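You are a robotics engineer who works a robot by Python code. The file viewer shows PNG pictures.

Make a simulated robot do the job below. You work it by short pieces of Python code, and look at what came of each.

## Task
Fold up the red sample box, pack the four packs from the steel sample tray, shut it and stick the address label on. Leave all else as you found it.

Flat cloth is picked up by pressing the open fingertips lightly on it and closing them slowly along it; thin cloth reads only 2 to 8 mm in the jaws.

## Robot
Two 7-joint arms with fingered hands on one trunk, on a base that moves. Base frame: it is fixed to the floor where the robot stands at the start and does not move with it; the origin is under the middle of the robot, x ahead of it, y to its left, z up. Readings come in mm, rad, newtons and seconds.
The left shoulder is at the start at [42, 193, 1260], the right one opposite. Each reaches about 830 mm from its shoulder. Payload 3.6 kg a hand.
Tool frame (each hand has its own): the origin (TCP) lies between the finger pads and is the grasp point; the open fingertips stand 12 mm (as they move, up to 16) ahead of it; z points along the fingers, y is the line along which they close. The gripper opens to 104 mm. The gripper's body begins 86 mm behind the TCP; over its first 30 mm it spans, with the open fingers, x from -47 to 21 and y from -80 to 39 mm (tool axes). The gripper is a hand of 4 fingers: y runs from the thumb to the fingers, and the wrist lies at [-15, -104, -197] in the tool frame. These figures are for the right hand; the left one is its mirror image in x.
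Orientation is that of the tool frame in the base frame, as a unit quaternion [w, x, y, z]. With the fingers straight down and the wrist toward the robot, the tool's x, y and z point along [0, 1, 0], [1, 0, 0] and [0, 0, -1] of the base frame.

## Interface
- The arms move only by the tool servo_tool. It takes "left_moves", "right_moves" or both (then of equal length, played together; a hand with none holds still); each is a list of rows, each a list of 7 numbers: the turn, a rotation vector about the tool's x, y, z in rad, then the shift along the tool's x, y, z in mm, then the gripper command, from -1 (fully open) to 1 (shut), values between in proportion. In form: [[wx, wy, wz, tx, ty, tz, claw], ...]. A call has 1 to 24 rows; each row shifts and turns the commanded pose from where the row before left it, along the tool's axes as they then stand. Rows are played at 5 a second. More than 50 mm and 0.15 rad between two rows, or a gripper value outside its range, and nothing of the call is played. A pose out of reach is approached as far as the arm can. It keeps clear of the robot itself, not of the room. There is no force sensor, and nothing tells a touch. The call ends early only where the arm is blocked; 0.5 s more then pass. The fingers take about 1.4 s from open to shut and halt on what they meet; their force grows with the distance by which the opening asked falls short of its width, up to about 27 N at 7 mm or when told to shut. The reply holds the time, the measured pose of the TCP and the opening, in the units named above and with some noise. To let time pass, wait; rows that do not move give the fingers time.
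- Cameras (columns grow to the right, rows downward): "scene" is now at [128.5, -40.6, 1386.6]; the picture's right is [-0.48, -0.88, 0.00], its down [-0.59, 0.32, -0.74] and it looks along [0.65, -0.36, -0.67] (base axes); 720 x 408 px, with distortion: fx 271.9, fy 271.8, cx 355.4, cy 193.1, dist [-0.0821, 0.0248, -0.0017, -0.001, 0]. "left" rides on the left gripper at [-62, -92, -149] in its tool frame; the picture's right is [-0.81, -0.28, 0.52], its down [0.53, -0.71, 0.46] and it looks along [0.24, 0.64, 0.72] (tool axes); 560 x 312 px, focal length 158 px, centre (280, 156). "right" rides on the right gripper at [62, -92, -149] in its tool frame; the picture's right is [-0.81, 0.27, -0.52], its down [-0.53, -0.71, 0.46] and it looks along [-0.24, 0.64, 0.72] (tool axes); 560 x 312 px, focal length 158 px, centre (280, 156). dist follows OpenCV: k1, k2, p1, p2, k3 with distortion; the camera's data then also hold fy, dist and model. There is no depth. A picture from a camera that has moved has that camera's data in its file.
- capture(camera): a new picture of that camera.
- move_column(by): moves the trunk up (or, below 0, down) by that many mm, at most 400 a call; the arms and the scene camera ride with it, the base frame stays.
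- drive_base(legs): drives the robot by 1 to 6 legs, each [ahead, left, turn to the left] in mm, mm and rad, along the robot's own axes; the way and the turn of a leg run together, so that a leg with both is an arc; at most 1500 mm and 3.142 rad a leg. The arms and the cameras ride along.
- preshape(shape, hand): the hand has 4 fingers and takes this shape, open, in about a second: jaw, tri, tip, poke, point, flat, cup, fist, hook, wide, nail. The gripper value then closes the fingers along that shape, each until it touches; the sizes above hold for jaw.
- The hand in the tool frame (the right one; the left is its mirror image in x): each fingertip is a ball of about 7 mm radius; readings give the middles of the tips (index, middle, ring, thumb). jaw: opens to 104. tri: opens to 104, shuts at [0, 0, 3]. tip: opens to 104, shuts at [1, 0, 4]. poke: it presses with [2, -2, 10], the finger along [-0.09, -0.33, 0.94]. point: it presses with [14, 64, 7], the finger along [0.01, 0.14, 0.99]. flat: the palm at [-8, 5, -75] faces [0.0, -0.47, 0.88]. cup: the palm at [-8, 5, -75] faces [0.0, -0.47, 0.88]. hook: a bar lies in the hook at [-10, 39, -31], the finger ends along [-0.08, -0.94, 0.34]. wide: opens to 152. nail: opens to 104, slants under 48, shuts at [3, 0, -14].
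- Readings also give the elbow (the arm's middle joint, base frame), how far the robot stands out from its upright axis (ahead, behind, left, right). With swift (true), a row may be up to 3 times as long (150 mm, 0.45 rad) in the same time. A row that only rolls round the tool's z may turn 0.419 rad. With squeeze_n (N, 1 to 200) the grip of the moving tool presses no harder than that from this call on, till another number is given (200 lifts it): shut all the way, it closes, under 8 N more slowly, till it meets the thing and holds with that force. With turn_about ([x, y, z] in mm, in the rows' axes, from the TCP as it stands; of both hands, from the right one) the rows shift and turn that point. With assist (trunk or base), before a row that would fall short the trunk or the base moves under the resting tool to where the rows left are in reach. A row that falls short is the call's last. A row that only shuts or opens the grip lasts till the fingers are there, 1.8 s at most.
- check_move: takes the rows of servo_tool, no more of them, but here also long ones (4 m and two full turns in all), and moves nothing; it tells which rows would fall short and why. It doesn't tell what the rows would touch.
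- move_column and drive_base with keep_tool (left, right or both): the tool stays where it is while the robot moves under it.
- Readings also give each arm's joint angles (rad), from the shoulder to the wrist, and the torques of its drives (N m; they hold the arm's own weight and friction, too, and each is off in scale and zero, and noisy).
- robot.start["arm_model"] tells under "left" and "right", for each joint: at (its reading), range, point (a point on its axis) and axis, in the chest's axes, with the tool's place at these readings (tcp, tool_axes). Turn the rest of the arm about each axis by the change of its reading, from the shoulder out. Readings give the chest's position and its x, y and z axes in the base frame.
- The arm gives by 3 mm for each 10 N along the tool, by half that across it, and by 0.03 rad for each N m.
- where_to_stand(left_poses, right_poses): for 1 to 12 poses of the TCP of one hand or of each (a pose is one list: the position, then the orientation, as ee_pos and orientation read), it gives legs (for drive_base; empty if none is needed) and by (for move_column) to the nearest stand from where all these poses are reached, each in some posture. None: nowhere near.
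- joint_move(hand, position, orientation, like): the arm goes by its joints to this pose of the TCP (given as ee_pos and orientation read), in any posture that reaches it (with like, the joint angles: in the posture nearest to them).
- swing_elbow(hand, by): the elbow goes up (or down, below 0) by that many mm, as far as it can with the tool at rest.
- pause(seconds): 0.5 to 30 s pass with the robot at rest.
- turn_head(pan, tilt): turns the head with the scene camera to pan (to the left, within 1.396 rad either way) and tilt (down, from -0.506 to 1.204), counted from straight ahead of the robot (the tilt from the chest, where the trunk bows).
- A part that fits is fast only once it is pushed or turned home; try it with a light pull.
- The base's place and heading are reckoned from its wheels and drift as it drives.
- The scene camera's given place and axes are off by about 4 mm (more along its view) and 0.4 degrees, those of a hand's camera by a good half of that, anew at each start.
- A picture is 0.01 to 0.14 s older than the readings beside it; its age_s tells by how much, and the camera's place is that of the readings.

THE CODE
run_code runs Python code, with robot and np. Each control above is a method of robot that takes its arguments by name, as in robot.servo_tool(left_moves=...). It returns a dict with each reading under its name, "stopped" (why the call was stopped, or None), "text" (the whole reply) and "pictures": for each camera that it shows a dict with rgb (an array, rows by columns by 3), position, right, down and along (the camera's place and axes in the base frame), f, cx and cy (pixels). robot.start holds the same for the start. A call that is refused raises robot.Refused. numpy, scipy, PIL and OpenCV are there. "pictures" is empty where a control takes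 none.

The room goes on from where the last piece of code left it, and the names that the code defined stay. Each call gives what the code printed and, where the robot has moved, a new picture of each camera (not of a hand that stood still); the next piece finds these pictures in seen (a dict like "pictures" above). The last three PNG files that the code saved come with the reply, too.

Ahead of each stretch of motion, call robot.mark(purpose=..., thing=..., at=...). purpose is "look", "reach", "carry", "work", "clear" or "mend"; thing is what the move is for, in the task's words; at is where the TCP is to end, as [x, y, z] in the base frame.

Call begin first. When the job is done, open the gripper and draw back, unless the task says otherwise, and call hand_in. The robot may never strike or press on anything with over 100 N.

Request:
begin()

```text
The code runs in /workdir/runs/start0.
time: 0.0
left_ee_pos: [485.2, -5.8, 1042.4]
left_orientation: [0.0, 0.707, 0.707, 0.0]
left_opening: 103.2
left_shape: jaw
left_fingertips: [[-6.1, 57.3, 2.9], [10.7, 58.8, 4.5], [27.7, 59.9, -0.1], [0.4, -58.6, 2.3]]
left_joint angles: [1.489, 0.37, -1.194, 1.953, 0.637, -1.775, 1.283]
left_joint torques: [16.25, -0.29, 5.5, 2.6, -0.79, 0.23, 0.14]
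left_elbow: [324.4, 282.2, 1148.7]
right_ee_pos: [299.2, -432.0, 1057.9]
right_orientation: [0.001, 0.707, 0.707, 0.001]
right_opening: 103.5
right_shape: jaw
right_fingertips: [[6.3, 57.6, 3.2], [-11.6, 59.6, 3.2], [-28.2, 58.7, -0.1], [-0.2, -58.6, 2.2]]
right_joint angles: [0.443, 2.471, -0.956, 2.311, 1.436, 0.098, 0.606]
right_joint torques: [1.87, 13.33, 2.07, -2.81, 0.08, 0.53, 0.15]
right_elbow: [29.4, -403.3, 1487.1]
trunk travel left (down, up): [-484.0, 52.0]
robot x, y, heading: [-3.7, 0.9, -0.005]
stands out: [561.0, 260.0, 345.0, 526.0]
chest position: [23.4, 1.0, 1266.7]
chest axes: [[0.95, 0.0, -0.3122], [0.0, 1.0, 0.0], [0.3122, 0.0, 0.95]]
head pan, tilt: [-0.501, 0.74]
at 0 s; pictures: scene, right, left
```

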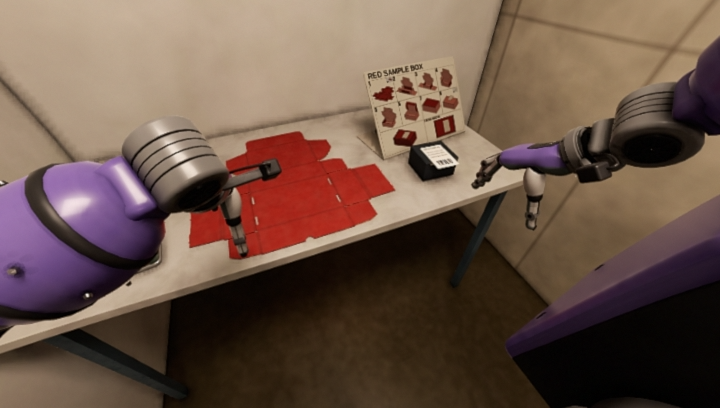

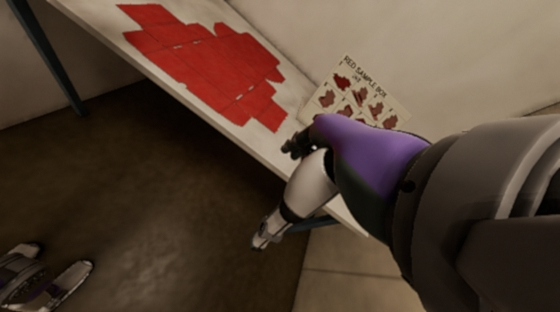

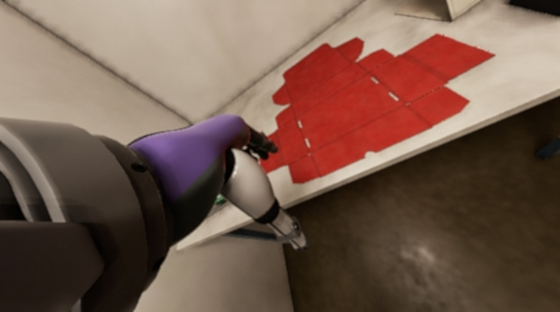

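```python
import os, json
from PIL import Image
print(os.getcwd(), os.listdir('.'))
st=robot.start
print(st.keys())
for k,v in st['pictures'].items():
    print(k,{a:(b if a!='rgb' else b.shape) for a,b in v.items()})
print(json.dumps(st['arm_model'],default=str))
im=Image.fromarray(st['pictures']['scene']['rgb'])
im.crop((340,40,500,200)).resize((1280,1280),Image.LANCZOS).save('card.png')
im.crop((160,110,420,280)).resize((1560,1020),Image.LANCZOS).save('blank.png')
print([m for m in dir(robot) if not m.startswith('_')])
```

```text
/workdir/runs/start0 ['now.json', '.link', '.new', '.mark', '.shown', 'printed.txt', 'pics']
dict_keys(['stopped', 'text', 'time', 'left_ee_pos', 'left_orientation', 'left_opening', 'left_shape', 'left_fingertips', 'left_joint angles', 'left_joint torques', 'left_elbow', 'right_ee_pos', 'right_orientation', 'right_opening', 'right_shape', 'right_fingertips', 'right_joint angles', 'right_joint torques', 'right_elbow', 'trunk travel left (down, up)', 'robot x, y, heading', 'stands out', 'chest position', 'chest axes', 'head pan, tilt', 'pictures', 'arm_model'])
scene {'position': array([ 128.5,  -40.6, 1386.6]), 'right': array([-0.481 , -0.8767,  0.    ]), 'down': array([-0.5907,  0.324 , -0.739 ]), 'along': array([ 0.6479, -0.3554, -0.6737]), 'f': 271.9, 'cx': 355.4, 'cy': 193.1, 'fy': 271.8, 'dist': array([-0.0821,  0.0248, -0.0017, -0.001 ,  0.    ]), 'model': 'radial', 'age_s': 0.048, 'rgb': (408, 720, 3)}
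right {'position': array([ 206.9, -371.1, 1206. ]), 'right': array([ 0.2759, -0.8099,  0.5176]), 'down': array([-0.7124, -0.5338, -0.4554]), 'along': array([ 0.6452, -0.243 , -0.7243]), 'f': 158.0, 'cx': 280.0, 'cy': 156.0, 'age_s': 0.026, 'rgb': (312, 560, 3)}
left {'position': array([ 393.3,  -65.1, 1191.5]), 'right': array([-0.2753, -0.8096, -0.5185]), 'down': array([-0.7124,  0.5339, -0.4554]), 'along': array([ 0.6455,  0.244 , -0.7237]), 'f': 158.0, 'cx': 280.0, 'cy': 156.0, 'age_s': 0.033, 'rgb': (312, 560, 3)}
{"left": {"at": [1.48929, 0.36984, -1.19363, 1.9525, 0.63635, -1.77448, 1.28334], "range": [[-1.15192, 2.96706], [-0.40143, 2.56563], [-2.56563, 2.56563], [0.03491, 2.51327], [-2.86234, 2.86234], [-2.00713, 2.00713], [-3.00197, 3.00197]], "point": [[20.0, 124.6, 0.0], [20.0, 192.6, 0.0], [107.0, 226.4, -7.1], [320.6, 280.1, -13.8], [349.0, 193.9, 19.5], [347.5, 10.0, 86.8], [392.7, 10.0, 55.4]], "axis": [[0.0, -1.0, 0.0], [0.0814, 0.0, 0.9967], [-0.9293, -0.3614, 0.0759], [0.057, -0.3433, -0.9375], [0.0076, 0.9391, -0.3435], [-0.5474, -0.2836, -0.7874], [-0.8211, 0.0, 0.5708]], "slides": [false, false, false, false, false, false, false], "tcp": [508.3, -5.0, -68.0], "tool_axes": [[-0.0001, 1.0, -0.0001], [0.95, 0.0001, 0.3122], [0.3122, 0.0, -0.95]]}, "right": {"at": [0.44296, 2.47208, -0.95714, 2.31012, 1.43623, 0.09756, 0.60615], "range": [[-1.15192, 2.96706], [-0.40143, 2.56563], [-2.56563, 2.56563], [0.03491, 2.51327], [-2.86234, 2.86234], [-2.00713, 2.00713], [-3.00197, 3.00197]], "point": [[20.0, -124.6, 0.0], [20.0, -192.6, 0.0], [-11.5, -250.7, 66.3], [-63.3, -404.9, 214.9], [15.0, -436.0, 167.6], [166.1, -446.9, 43.5], [211.3, -446.9, 12.1]], "axis": [[0.0, -1.0, 0.0], [-0.9035, 0.0, -0.4285], [-0.336, -0.6206, 0.7085], [0.5855, 0.4516, 0.6733], [0.7716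, -0.0554, -0.6337], [0.3251, -0.8219, 0.4677], [0.8212, 0.0, -0.5707]], "slides": [false, false, false, false, false, false, false], "tcp": [327.0, -431.9, -111.3], "tool_axes": [[0.0, 1.0, 0.0001], [0.95, -0.0001, 0.3124], [0.3124, 0.0001, -0.95]]}}
['Refused', 'start']
at 0 s; pictures: card.png, blank.png
```

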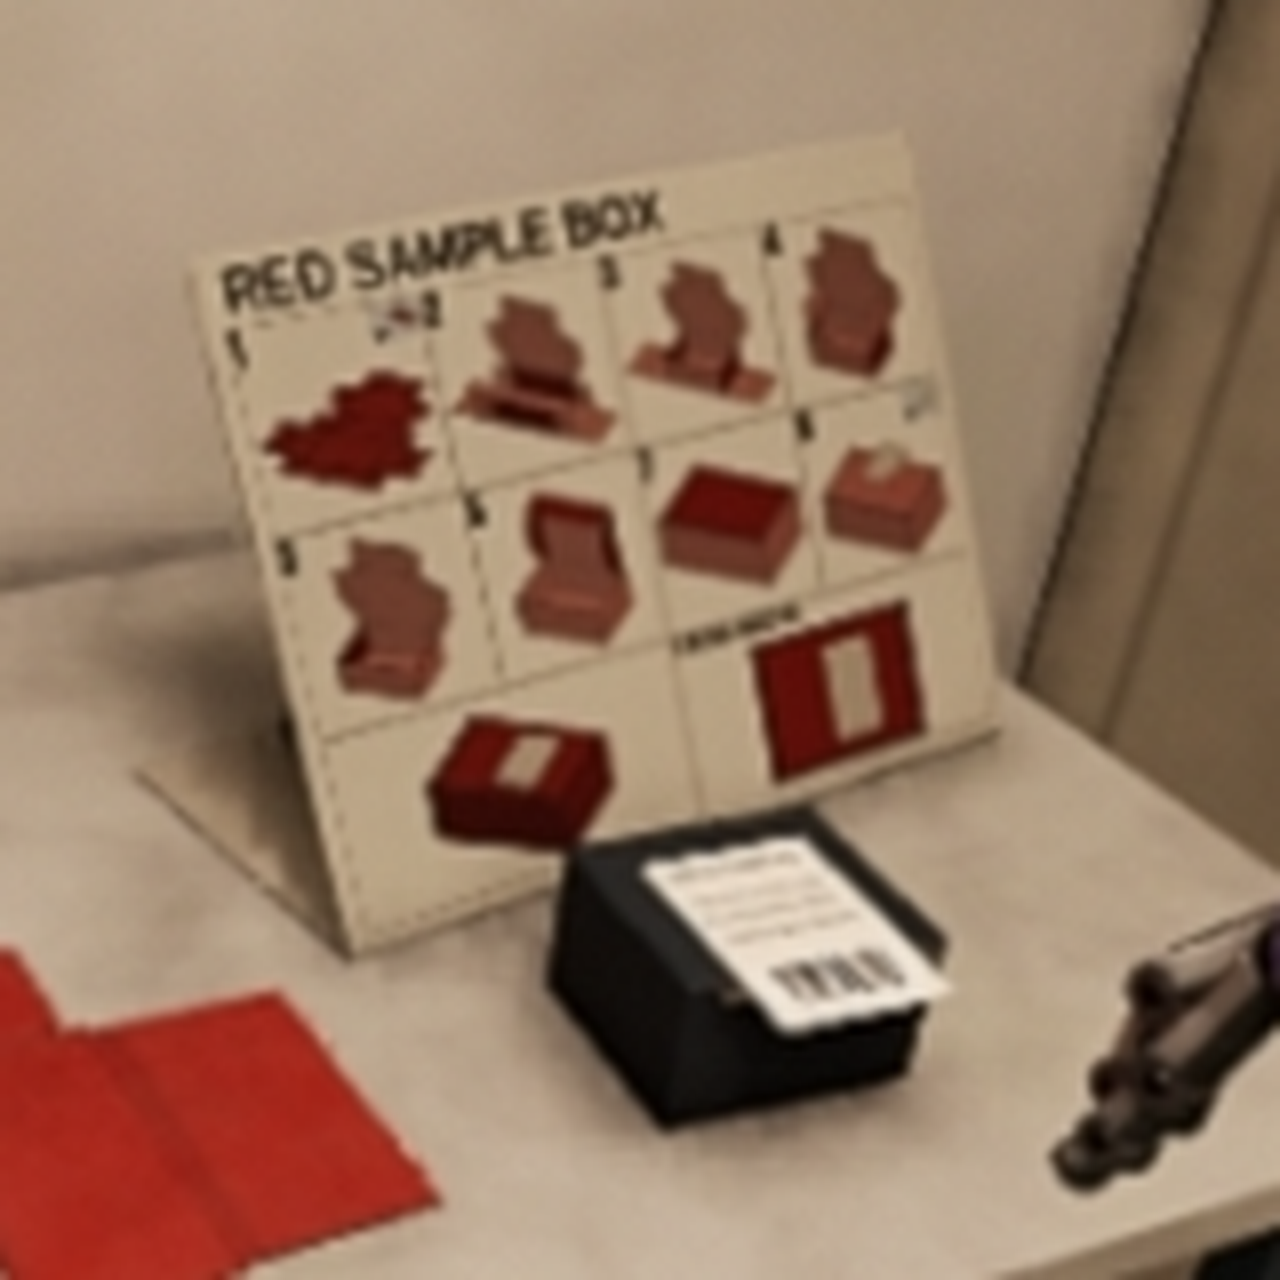

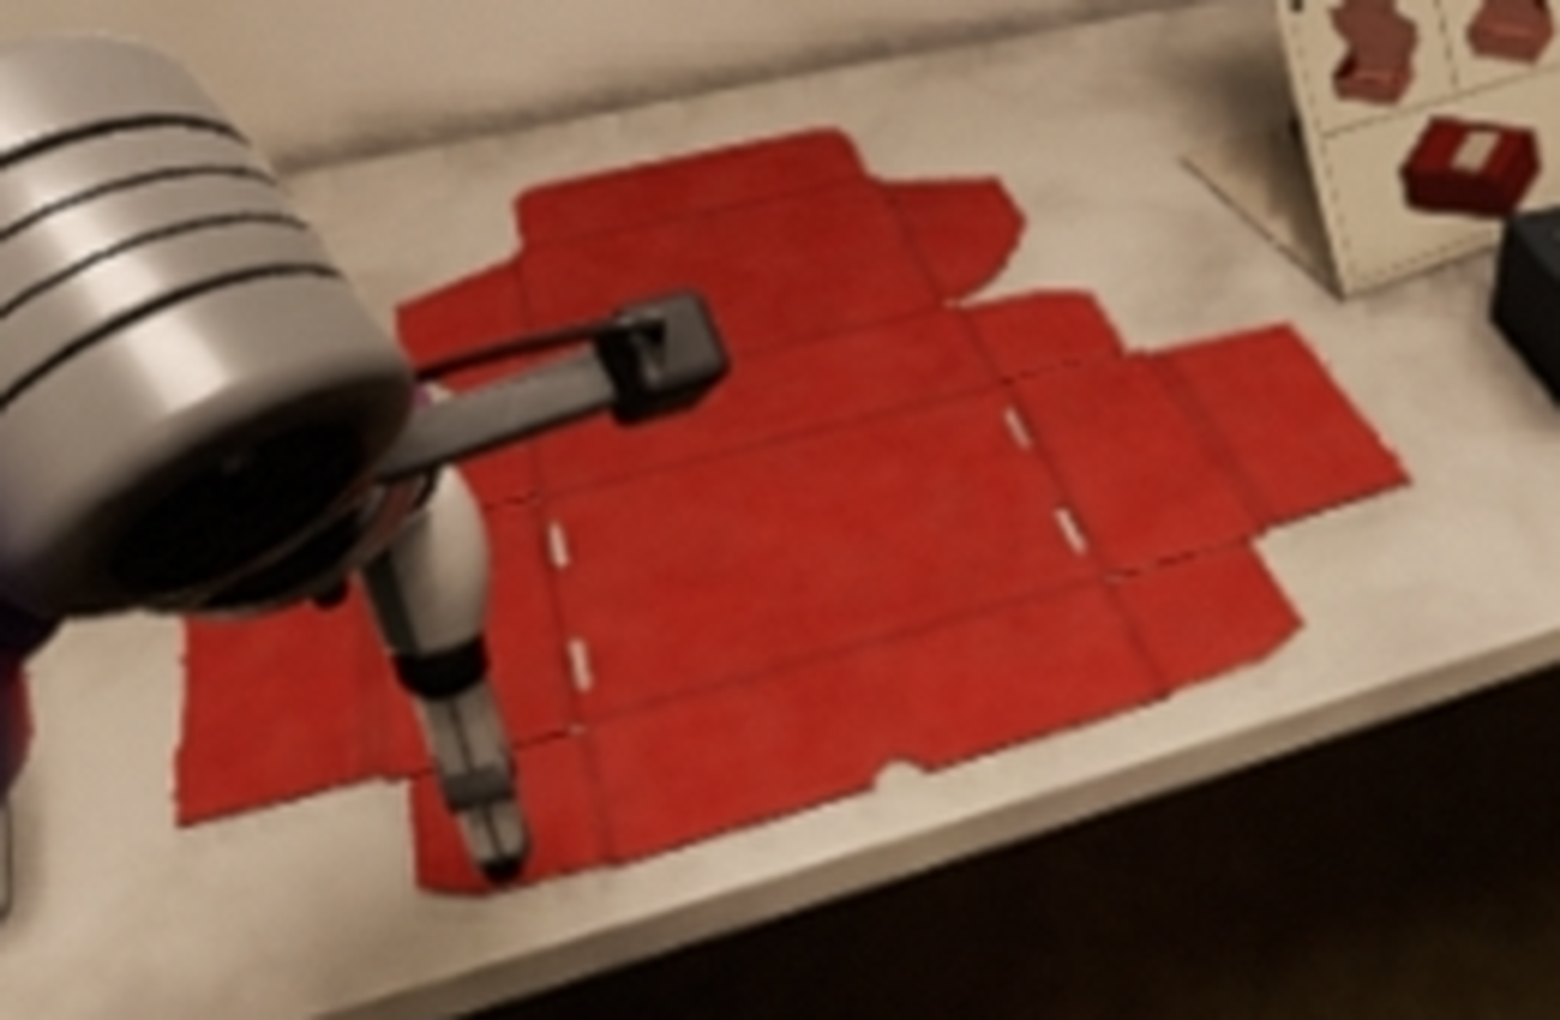

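```python
import cv2, time
from scipy.spatial.transform import Rotation as Rot
from scipy.optimize import least_squares
np.set_printoptions(precision=2,suppress=True,linewidth=160)
def cap(cam,n=1):
    ims=[];p=None;ps=[]
    for i in range(n):
        r=robot.capture(camera=cam); p=r['pictures'][cam]; ims.append(p['rgb'].astype(np.float32)); ps.append(p)
    p=dict(p); p['rgb']=np.mean(ims,0)
    for k in ['position','right','down','along']:
        p[k]=np.mean([q[k] for q in ps],0)
    global LAST; LAST=r
    return p
def Kd(p):
    K=np.array([[p['f'],0,p['cx']],[0,p.get('fy',p['f']),p['cy']],[0,0,1.]])
    d=np.array(p.get('dist',np.zeros(5)),float)
    return K,d
def Rc(p): return np.array([p['right'],p['down'],p['along']],float)
def proj(p,P):
    P=np.atleast_2d(np.array(P,float)); K,d=Kd(p)
    X=(P-p['position'])@Rc(p).T
    x=X[:,0]/X[:,2]; y=X[:,1]/X[:,2]; r2=x*x+y*y
    k=1+d[0]*r2+d[1]*r2*r2+d[4]*r2**3
    xd=x*k+2*d[2]*x*y+d[3]*(r2+2*x*x); yd=y*k+d[2]*(r2+2*y*y)+2*d[3]*x*y
    uv=np.c_[K[0,0]*xd+K[0,2],K[1,1]*yd+K[1,2]]
    uv[X[:,2]<=0]=np.nan
    return uv
def ray(p,uv):
    K,d=Kd(p); uv=np.array(uv,float).reshape(-1,1,2)
    n=cv2.undistortPointsIter(uv,K,d,None,None,(cv2.TERM_CRITERIA_COUNT|cv2.TERM_CRITERIA_EPS,50,1e-9)).reshape(-1,2)
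    D=np.c_[n,np.ones(len(n))]@Rc(p)
    return D/np.linalg.norm(D,axis=1,keepdims=True)
def onz(p,uv,z):
    D=ray(p,uv); t=(z-p['position'][2])/D[:,2]
    return p['position']+D*t[:,None]
def tri(obs):
    A=np.zeros((3,3));b=np.zeros(3)
    for p,uv in obs:
        d=ray(p,uv)[0]; M=np.eye(3)-np.outer(d,d); A+=M; b+=M@p['position']
    X=np.linalg.solve(A,b)
    return X,[np.round(proj(p,X)[0]-uv,2) for p,uv in obs]
def crop(p,box,s,name,gamma=1.0,grid=0):
    a=np.clip(255*(np.clip(p['rgb'],0,255)/255.)**gamma,0,255).astype(np.uint8)
    x0,y0,x1,y1=box
    a=cv2.resize(a[y0:y1,x0:x1],None,fx=s,fy=s,interpolation=cv2.INTER_CUBIC)
    if grid:
        for x in range((x0//grid+1)*grid,x1,grid):
            X=int((x-x0+.5)*s); cv2.line(a,(X,0),(X,8),(0,255,255),1); cv2.putText(a,str(x),(X-12,20),0,.4,(0,255,255),1)
        for y in range((y0//grid+1)*grid,y1,grid):
            Y=int((y-y0+.5)*s); cv2.line(a,(0,Y),(8,Y),(0,255,255),1); cv2.putText(a,str(y),(10,Y+4),0,.4,(0,255,255),1)
    if name: Image.fromarray(a).save(name)
    return a
t=time.time()
S0=cap('scene',8);L0=cap('left',8);R0=cap('right',8)
print(time.time()-t,LAST['time'])
crop(S0,(355,50,475,165),11,'card.png',0.7)
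crop(L0,(180,10,520,210),5,'l.png',0.8,20)
crop(R0,(90,0,430,150),5,'r.png',0.8,20)
```

```text
Traceback (most recent call last):
  File "code2", line 56, in <module>
    print(time.time()-t,LAST['time'])
                        ~~~~^^^^^^^^
KeyError: 'time'
at 0 s; pictures: none, as the robot has not moved
```

```python
print(time.time()-t,LAST.keys(),LAST['text'])
crop(S0,(355,50,475,165),11,'card.png',0.7)
crop(L0,(180,10,520,210),5,'l.png',0.8,20)
crop(R0,(90,0,430,150),5,'r.png',0.8,20)
```

```text
17.12790560722351 dict_keys(['stopped', 'text', 'taken', 'pictures']) taken
at 0 s; pictures: card.png, l.png, r.png
```

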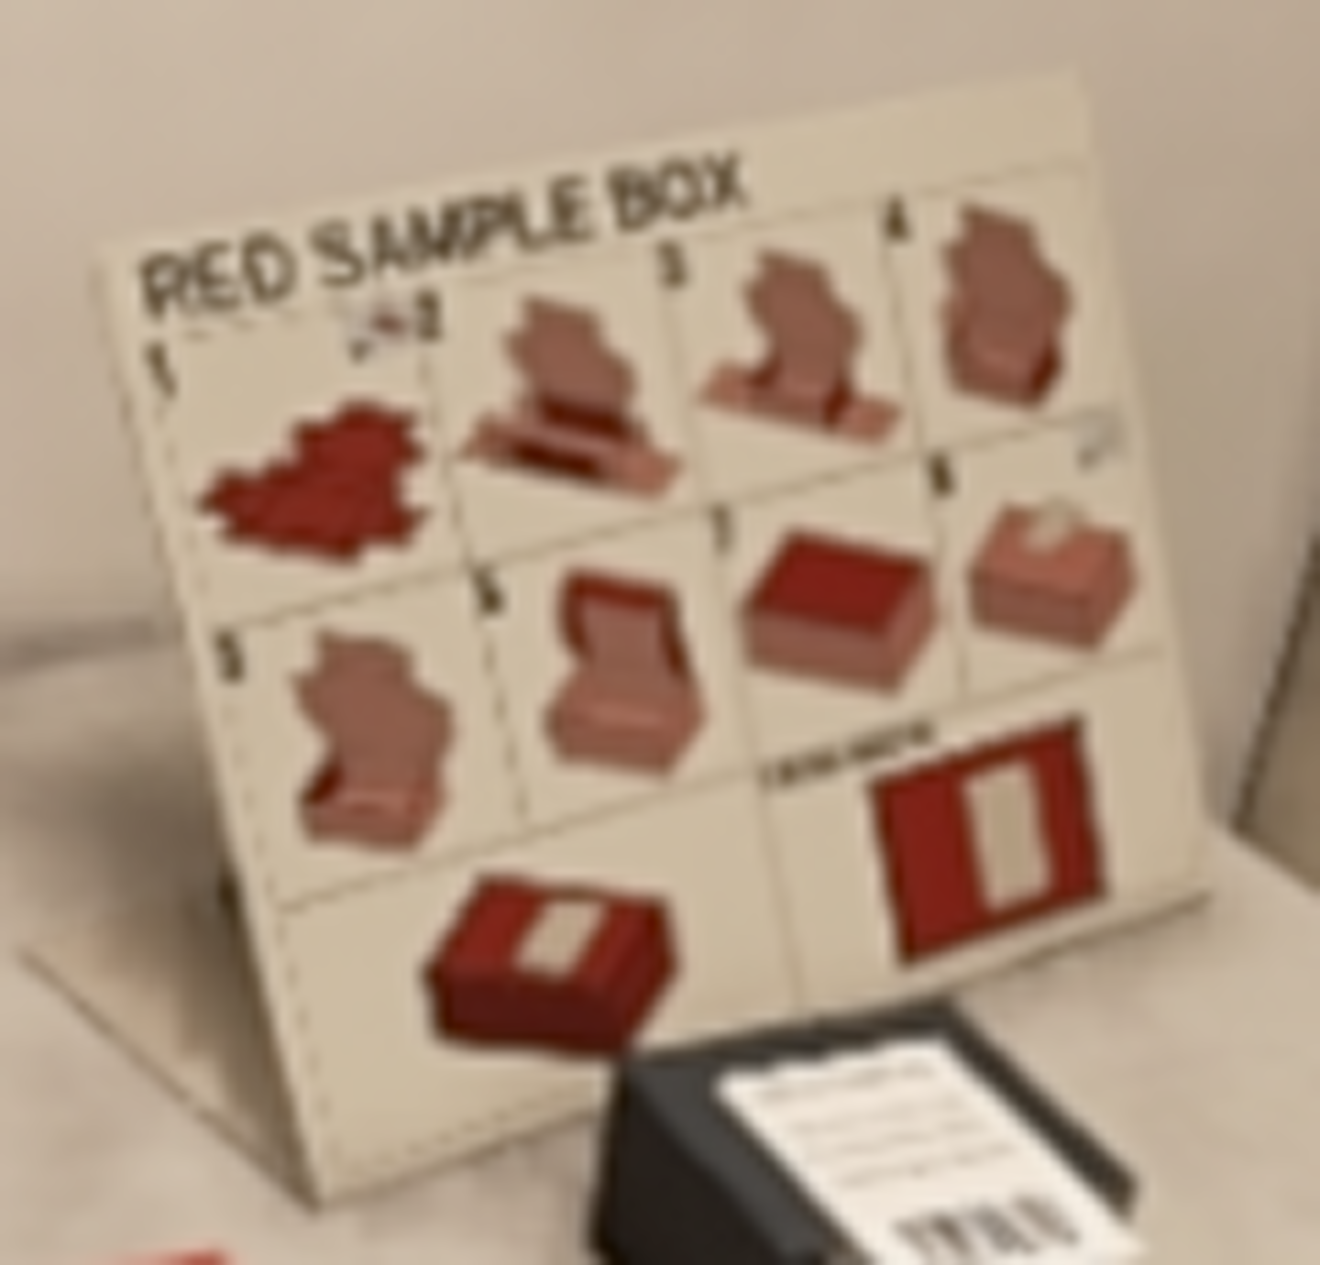

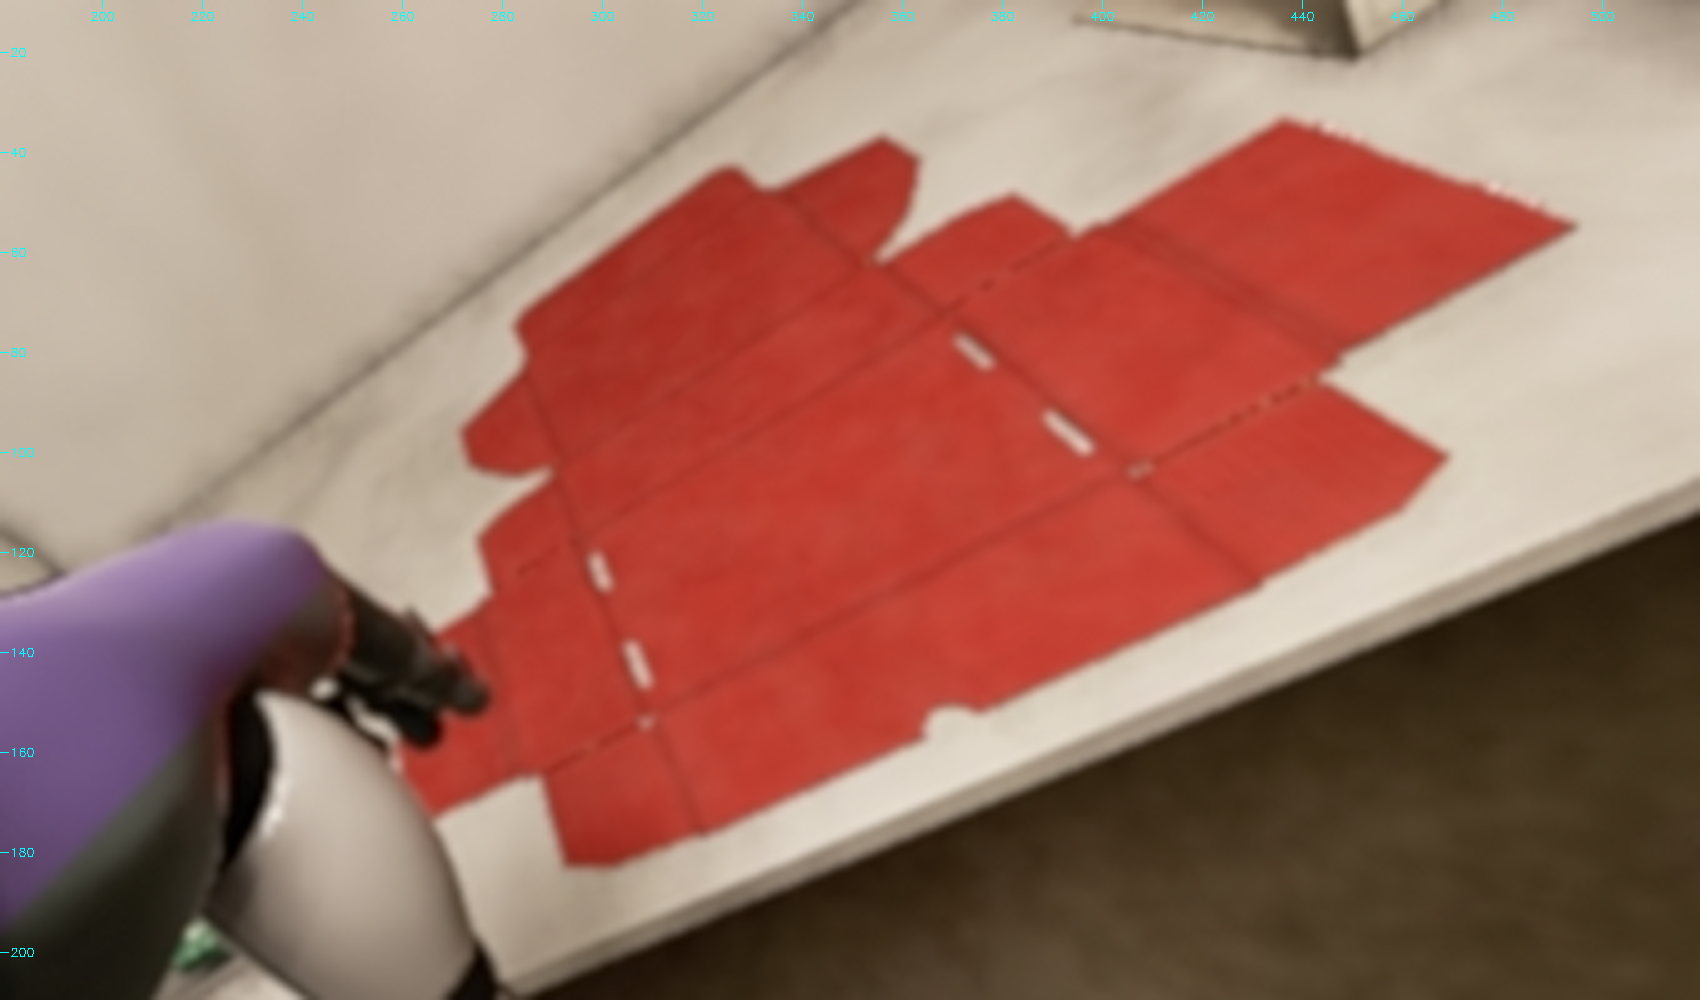

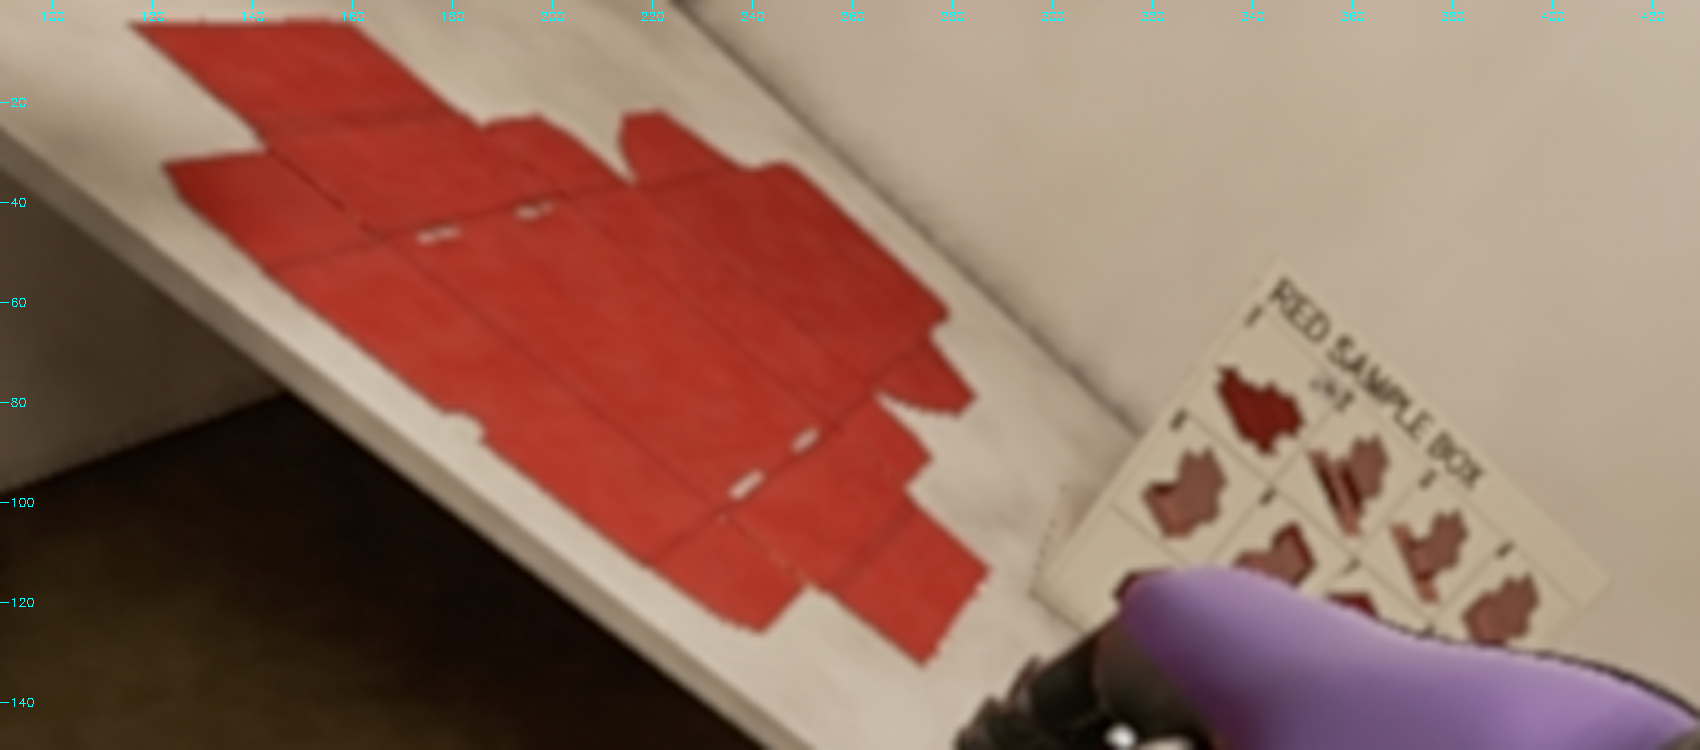

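```python
def fromcrop(x,y,box,s): return np.array([box[0]+(x+.5)/s-.5, box[1]+(y+.5)/s-.5])
sb=(160,110);lb=(180,10);rb=(90,0)
pts={'slotRb':((1018,428),(974,351),(805,439)),
'slotRf':((1071,531),(1068,432),(746,484)),
'slotLb':((559,545),(600,571),(533,211)),
'slotLf':((581,665),(638,665),(439,235)),
'innerRf':((1411,481),(1578,226),(924,666)),
'innerRb':((1289,322),(1285,118),(990,571)),
'earRf':((1303,624),(1450,457),(762,633)),
}
for k,(a,b,c) in pts.items():
    print(k,*tri([(S0,fromcrop(*a,sb,6)),(L0,fromcrop(*b,lb,5)),(R0,fromcrop(*c,rb,5))]))
def ortho(p,z,xr,yr,s,name=None,gamma=.8,grid=50):
    xs=np.arange(xr[1],xr[0],-1/s); ys=np.arange(yr[1],yr[0],-1/s)
    Y,X=np.meshgrid(ys,xs)
    uv=proj(p,np.c_[X.ravel(),Y.ravel(),np.full(X.size,z)])
    uv=np.nan_to_num(uv,nan=-10).astype(np.float32)
    a=cv2.remap(p['rgb'].astype(np.float32),uv[:,0].reshape(X.shape),uv[:,1].reshape(X.shape),cv2.INTER_CUBIC)
    a=np.clip(255*(np.clip(a,0,255)/255.)**gamma,0,255).astype(np.uint8)
    if grid:
        for x in range(int(np.ceil(xr[0]/grid))*grid,xr[1],grid):
            r=int((xr[1]-x)*s); cv2.putText(a,str(x),(2,r+4),0,.45,(0,255,255),1)
            for y in range(int(np.ceil(yr[0]/grid))*grid,yr[1],grid):
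                c=int((yr[1]-y)*s); cv2.drawMarker(a,(c,r),(0,255,255),cv2.MARKER_CROSS,7,1)
        for y in range(int(np.ceil(yr[0]/grid))*grid,yr[1],grid):
            c=int((yr[1]-y)*s); cv2.putText(a,str(y),(c-14,14),0,.45,(0,255,255),1)
    if name: Image.fromarray(a).save(name)
    return a
```

```text
slotRb [ 757.94 -287.35  828.09] [array([-0.8 ,  0.02]), array([0.93, 0.45]), array([ 0.49, -0.21])]
slotRf [ 674.65 -278.37  826.07] [array([-0.75, -0.13]), array([0.95, 0.7 ]), array([ 0.53, -0.16])]
slotLb [782.62 -48.21 829.54] [array([-0.68,  0.26]), array([0.81, 0.59]), array([ 0.7 , -0.62])]
slotLf [699.68 -38.39 826.94] [array([-0.73,  0.31]), array([0.83, 0.58]), array([ 0.78, -0.55])]
innerRf [ 623.3  -448.83  826.98] [array([-0.74, -0.19]), array([1.17, 0.68]), array([ 0.44, -0.  ])]
innerRb [ 770.96 -465.4   826.28] [array([-0.79,  0.22]), array([1.04, 0.98]), array([ 0.86, -0.43])]
earRf [ 564.35 -346.3   825.62] [array([-0.74,  0.01]), array([1.22, 0.7 ]), array([ 0.61, -0.11])]
at 0 s; pictures: none, as the robot has not moved
```

```python
a=ortho(S0,827,(450,1150),(-900,400),1.2,'s.png')
b=ortho(L0,827,(500,1100),(-550,200),2,'l.png')
c=ortho(R0,827,(500,1100),(-550,200),2,'r.png')
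```

```text
at 0 s; pictures: s.png, l.png, r.png
```

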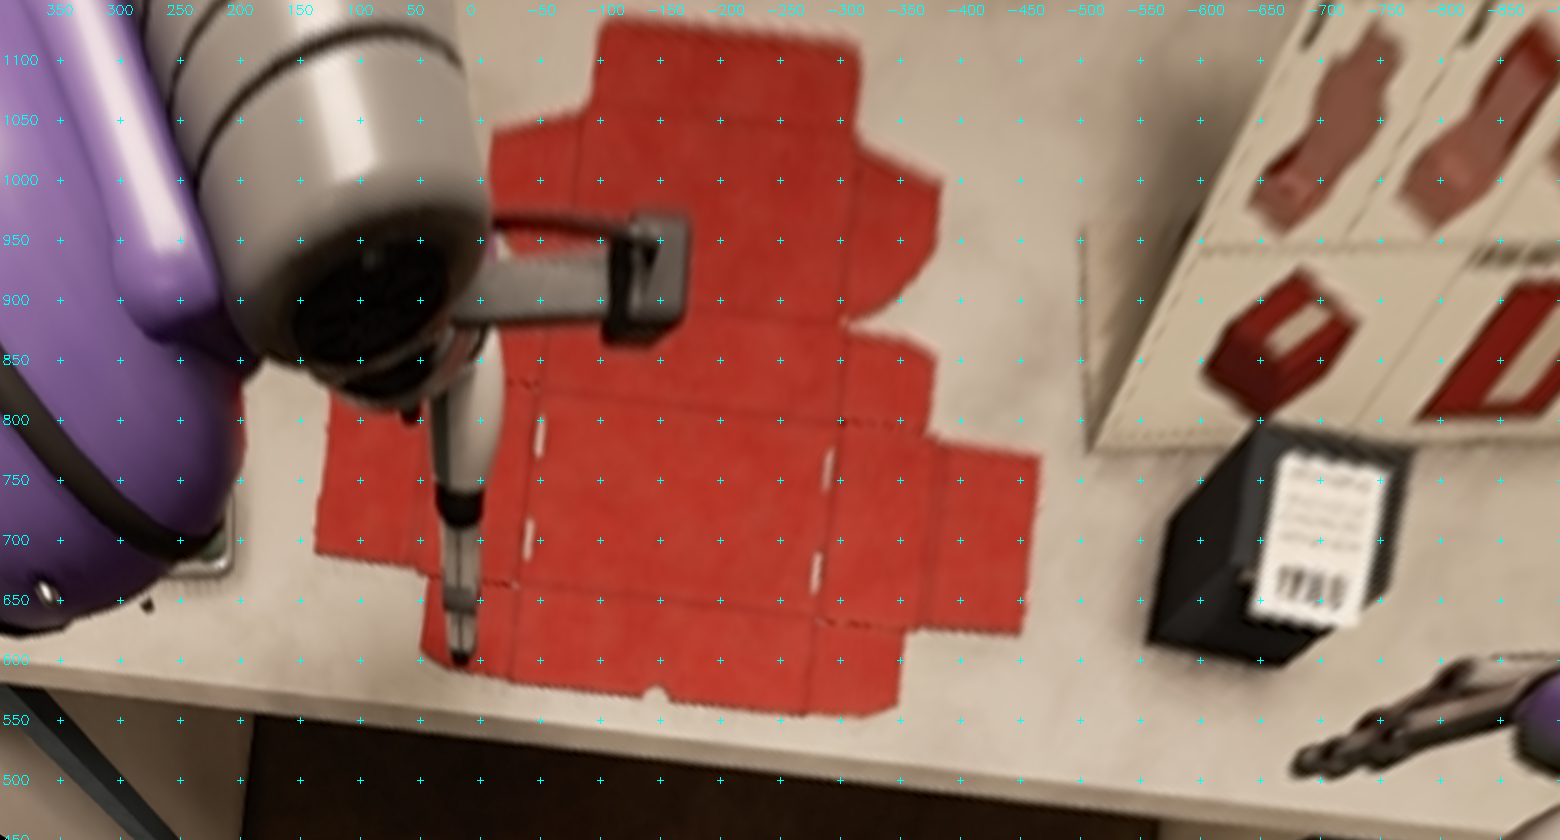

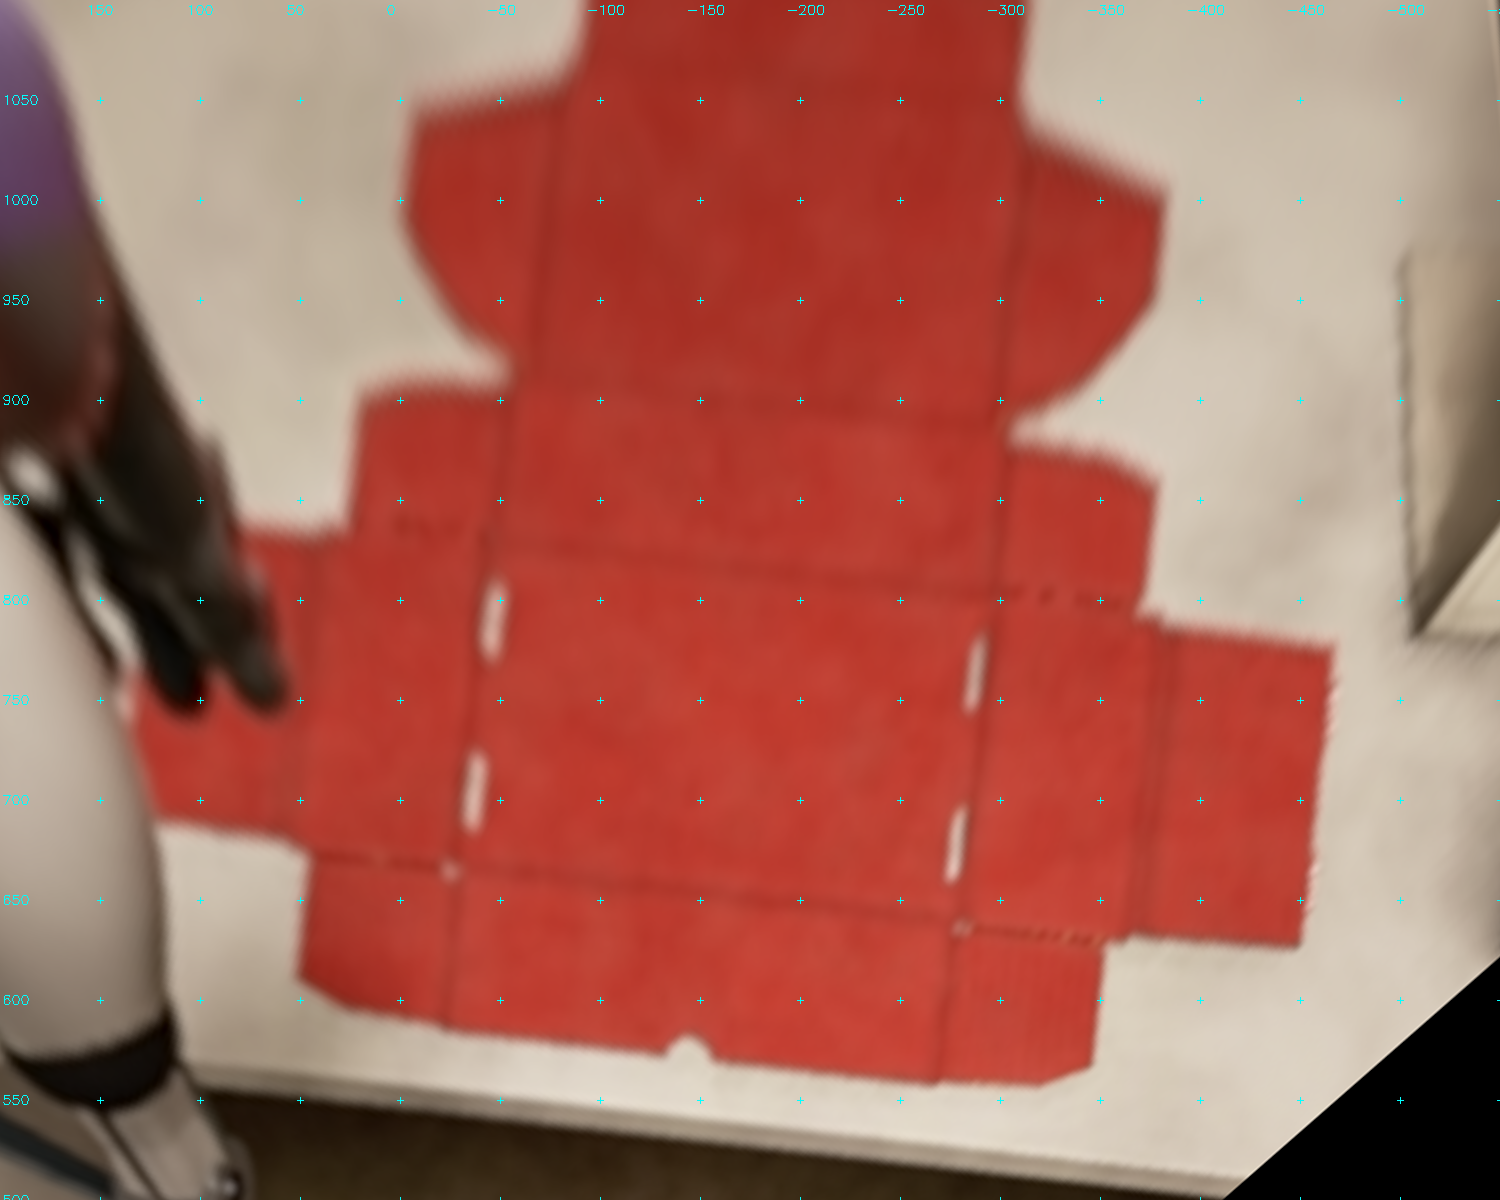

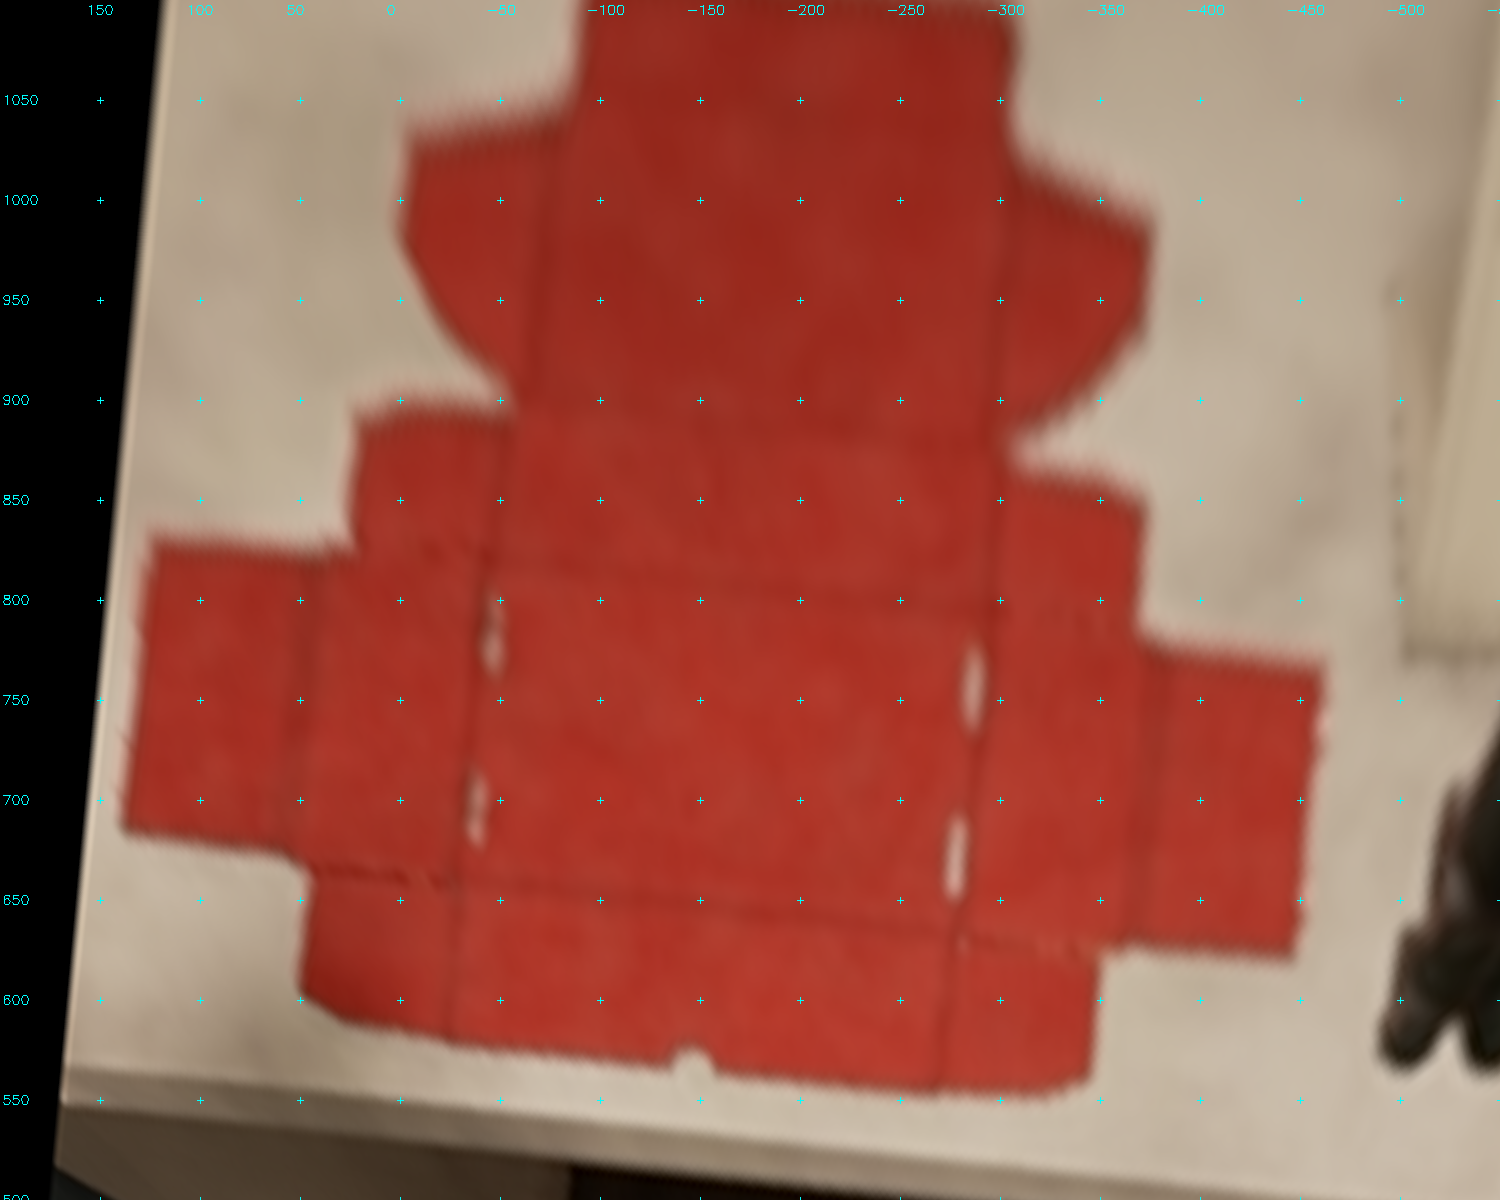

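```python
robot.mark(purpose="look",thing="steel sample tray and the table",at=[485,-6,1042])
r=robot.turn_head(pan=0.0,tilt=0.72)
print(r['text'])
S1=cap('scene',4)
crop(S1,(0,0,720,408),2,'s.png',0.7,50)
```

```text
time: 1.3
left_ee_pos: [485.2, -5.8, 1042.4]
left_orientation: [0.0, 0.707, 0.707, 0.0]
left_opening: 103.2
left_shape: jaw
left_fingertips: [[-6.1, 57.3, 2.9], [10.7, 58.8, 4.5], [27.7, 59.9, -0.1], [0.4, -58.6, 2.3]]
left_joint angles: [1.489, 0.37, -1.194, 1.953, 0.637, -1.775, 1.283]
left_joint torques: [16.21, -0.47, 5.0, 2.64, -0.7, 0.24, 0.19]
left_elbow: [324.4, 282.2, 1148.7]
right_ee_pos: [299.2, -432.0, 1057.9]
right_orientation: [0.001, 0.707, 0.707, 0.001]
right_opening: 103.5
right_shape: jaw
right_fingertips: [[6.3, 57.6, 3.2], [-11.6, 59.6, 3.2], [-28.2, 58.7, -0.1], [-0.2, -58.6, 2.2]]
right_joint angles: [0.443, 2.471, -0.956, 2.311, 1.436, 0.098, 0.606]
right_joint torques: [1.57, 13.5, 1.86, -2.79, 0.1, 0.58, 0.15]
right_elbow: [29.4, -403.3, 1487.1]
trunk travel left (down, up): [-484.0, 52.0]
robot x, y, heading: [-3.7, 0.9, -0.005]
stands out: [561.0, 260.0, 345.0, 526.0]
chest position: [23.4, 1.0, 1266.7]
chest axes: [[0.95, 0.0, -0.3122], [0.0, 1.0, 0.0], [0.3122, 0.0, 0.95]]
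head pan, tilt: [-0.002, 0.719]
at 1 s; pictures: scene, s.png
```

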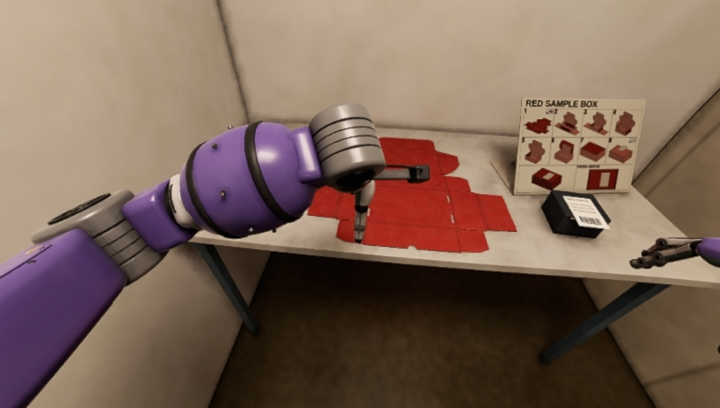

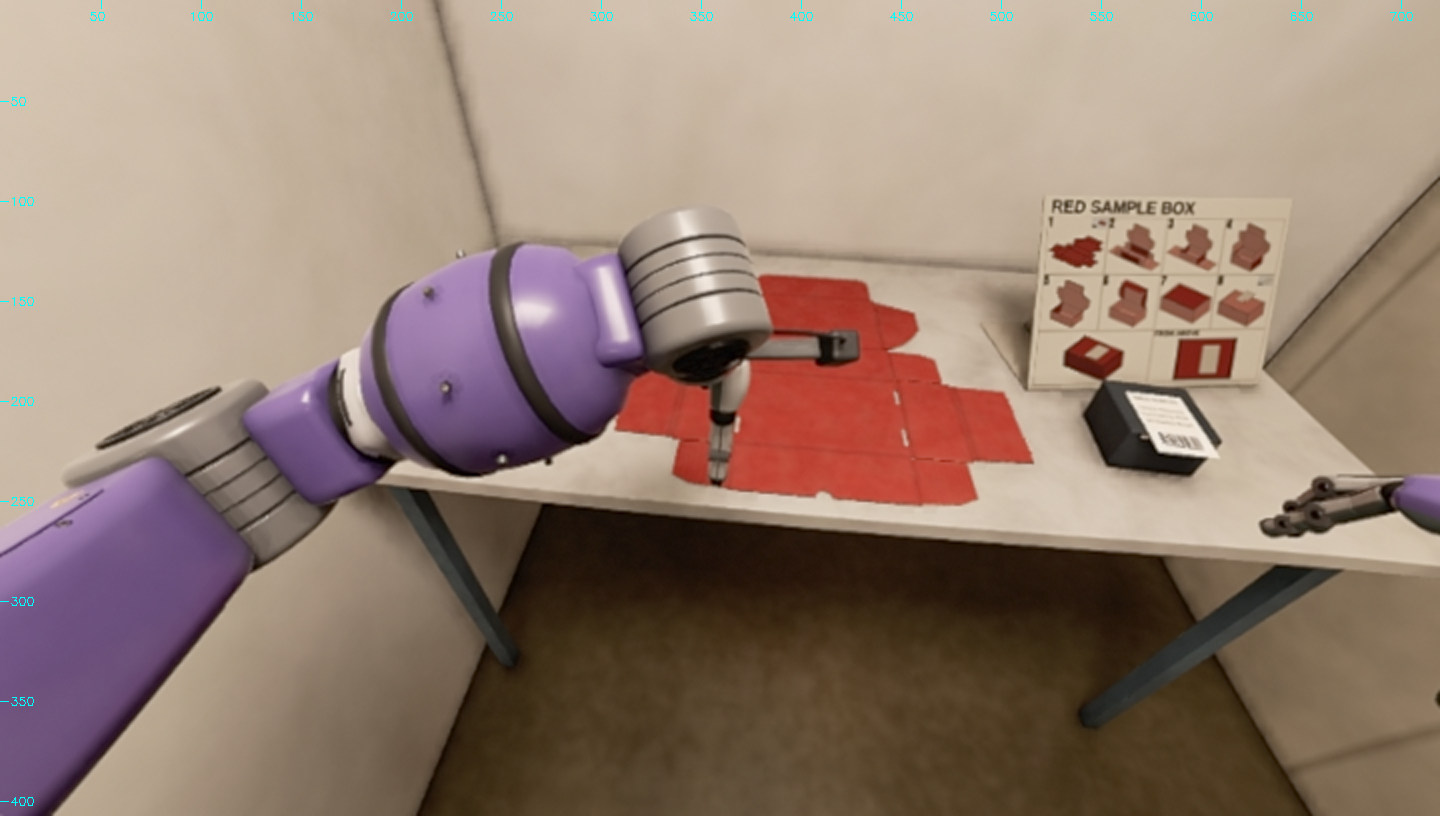

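```python
for n,uv in {'Lwall1':(209,407),'Lwall2':(270,254),'Rwall1':(655,407),'Rwall2':(581,279),'legL':(256,332),'legR':(545,362),'bottom':(360,407)}.items():
    print(n,onz(S1,uv,0))
for n,uv in {'edge1':(195,241),'edge2':(715,283),'back':(500,135),'rside':(640,191)}.items():
    print(n,onz(S1,uv,826))
AM=st['arm_model']
def fk_chest(h,q):
    m=AM[h]; R=np.eye(3); t=np.zeros(3); pts=[];axs=[]
    for i in range(7):
        p=R@np.array(m['point'][i])+t; a=R@np.array(m['axis'][i]); a/=np.linalg.norm(a)
        pts.append(p);axs.append(a)
        Ri=Rot.from_rotvec(a*(q[i]-m['at'][i])).as_matrix()
        R=Ri@R; t=Ri@(t-p)+p
    return R@np.array(m['tcp'])+t, R@np.array(m['tool_axes']).T, np.array(pts), np.array(axs)
def chest(r): return np.array(r['chest position']),np.array(r['chest axes']).T
def fk(h,q,ch):
    p,R,pts,axs=fk_chest(h,q); c,C=ch
    return C@p+c,C@R,pts@C.T+c,axs@C.T
def ik(h,P,Rm,ch,q0,it=60,w=0.0):
    lo,hi=np.array(AM[h]['range']).T; q=np.array(q0,float)
    for i in range(it):
        p,R,pts,axs=fk(h,q,ch)
        e=np.r_[(P-p)/300,Rot.from_matrix(Rm@R.T).as_rotvec()]
        if np.linalg.norm(e)<1e-4: break
        J=np.r_[np.cross(axs,p-pts).T/300,axs.T]
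        act=np.ones(7)
        for _ in range(3):
            Ja=J*act; dq=Ja.T@np.linalg.solve(Ja@Ja.T+1e-3*np.eye(6),e)
            bad=((q<=lo+.031)&(dq<0))|((q>=hi-.031)&(dq>0))
            if not bad.any(): break
            act[bad]=0
        dq*=min(1,.3/ (np.abs(dq).max()+1e-9))
        q=np.clip(q+dq,lo+.03,hi-.03)
    p,R,pts,axs=fk(h,q,ch)
    return q,np.linalg.norm(P-p),np.linalg.norm(Rot.from_matrix(Rm@R.T).as_rotvec()),pts
for h in ['left','right']:
    p,R,pts,axs=fk(h,r[h+'_joint angles'],chest(r)); print(p,pts[5],R.T@(pts[5]-p),R.T@axs[6])
def q2R(q): return Rot.from_quat([q[1],q[2],q[3],q[0]]).as_matrix()
def R2q(R):
    q=Rot.from_matrix(R).as_quat(); return [float(q[3]),float(q[0]),float(q[1]),float(q[2])]
qd=[0,.7071,.7071,0]
print(robot.where_to_stand(left_poses=[[730,-100,835]+qd,[900,-20,835]+qd],right_poses=[[950,-350,835]+qd,[600,-200,835]+qd]))
```

```text
Lwall1 [[355.13 614.4    0.  ]]
Lwall2 [[1148.45  528.91    0.  ]]
Rwall1 [[  343.32 -1268.47     0.  ]]
Rwall2 [[  943.51 -1341.58     0.  ]]
legL [[671.46 493.8    0.  ]]
legR [[ 514.85 -892.47    0.  ]]
bottom [[363.47 -20.83   0.  ]]
edge1 [[587.05 427.25 826.  ]]
edge2 [[ 450.19 -860.05  826.  ]]
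back [[1157.09 -623.58  826.  ]]
rside [[ 786.73 -965.72  826.  ]]
[ 484.7    -3.91 1043.12] [ 380.48   11.   1240.5 ] [  15.   -104.43 -197.26] [ 0.  -0.6 -0.8]
[ 299.6  -430.   1058.75] [ 194.96 -445.52 1255.95] [ -14.98 -104.49 -197.32] [-0.   0.6  0.8]
{'stopped': None, 'text': 'legs: [[375.0, -150.0, 0.0]]\nby: 0.0', 'legs': [[375.0, -150.0, 0.0]], 'by': 0.0, 'pictures': {}}
at 1 s; pictures: scene
```

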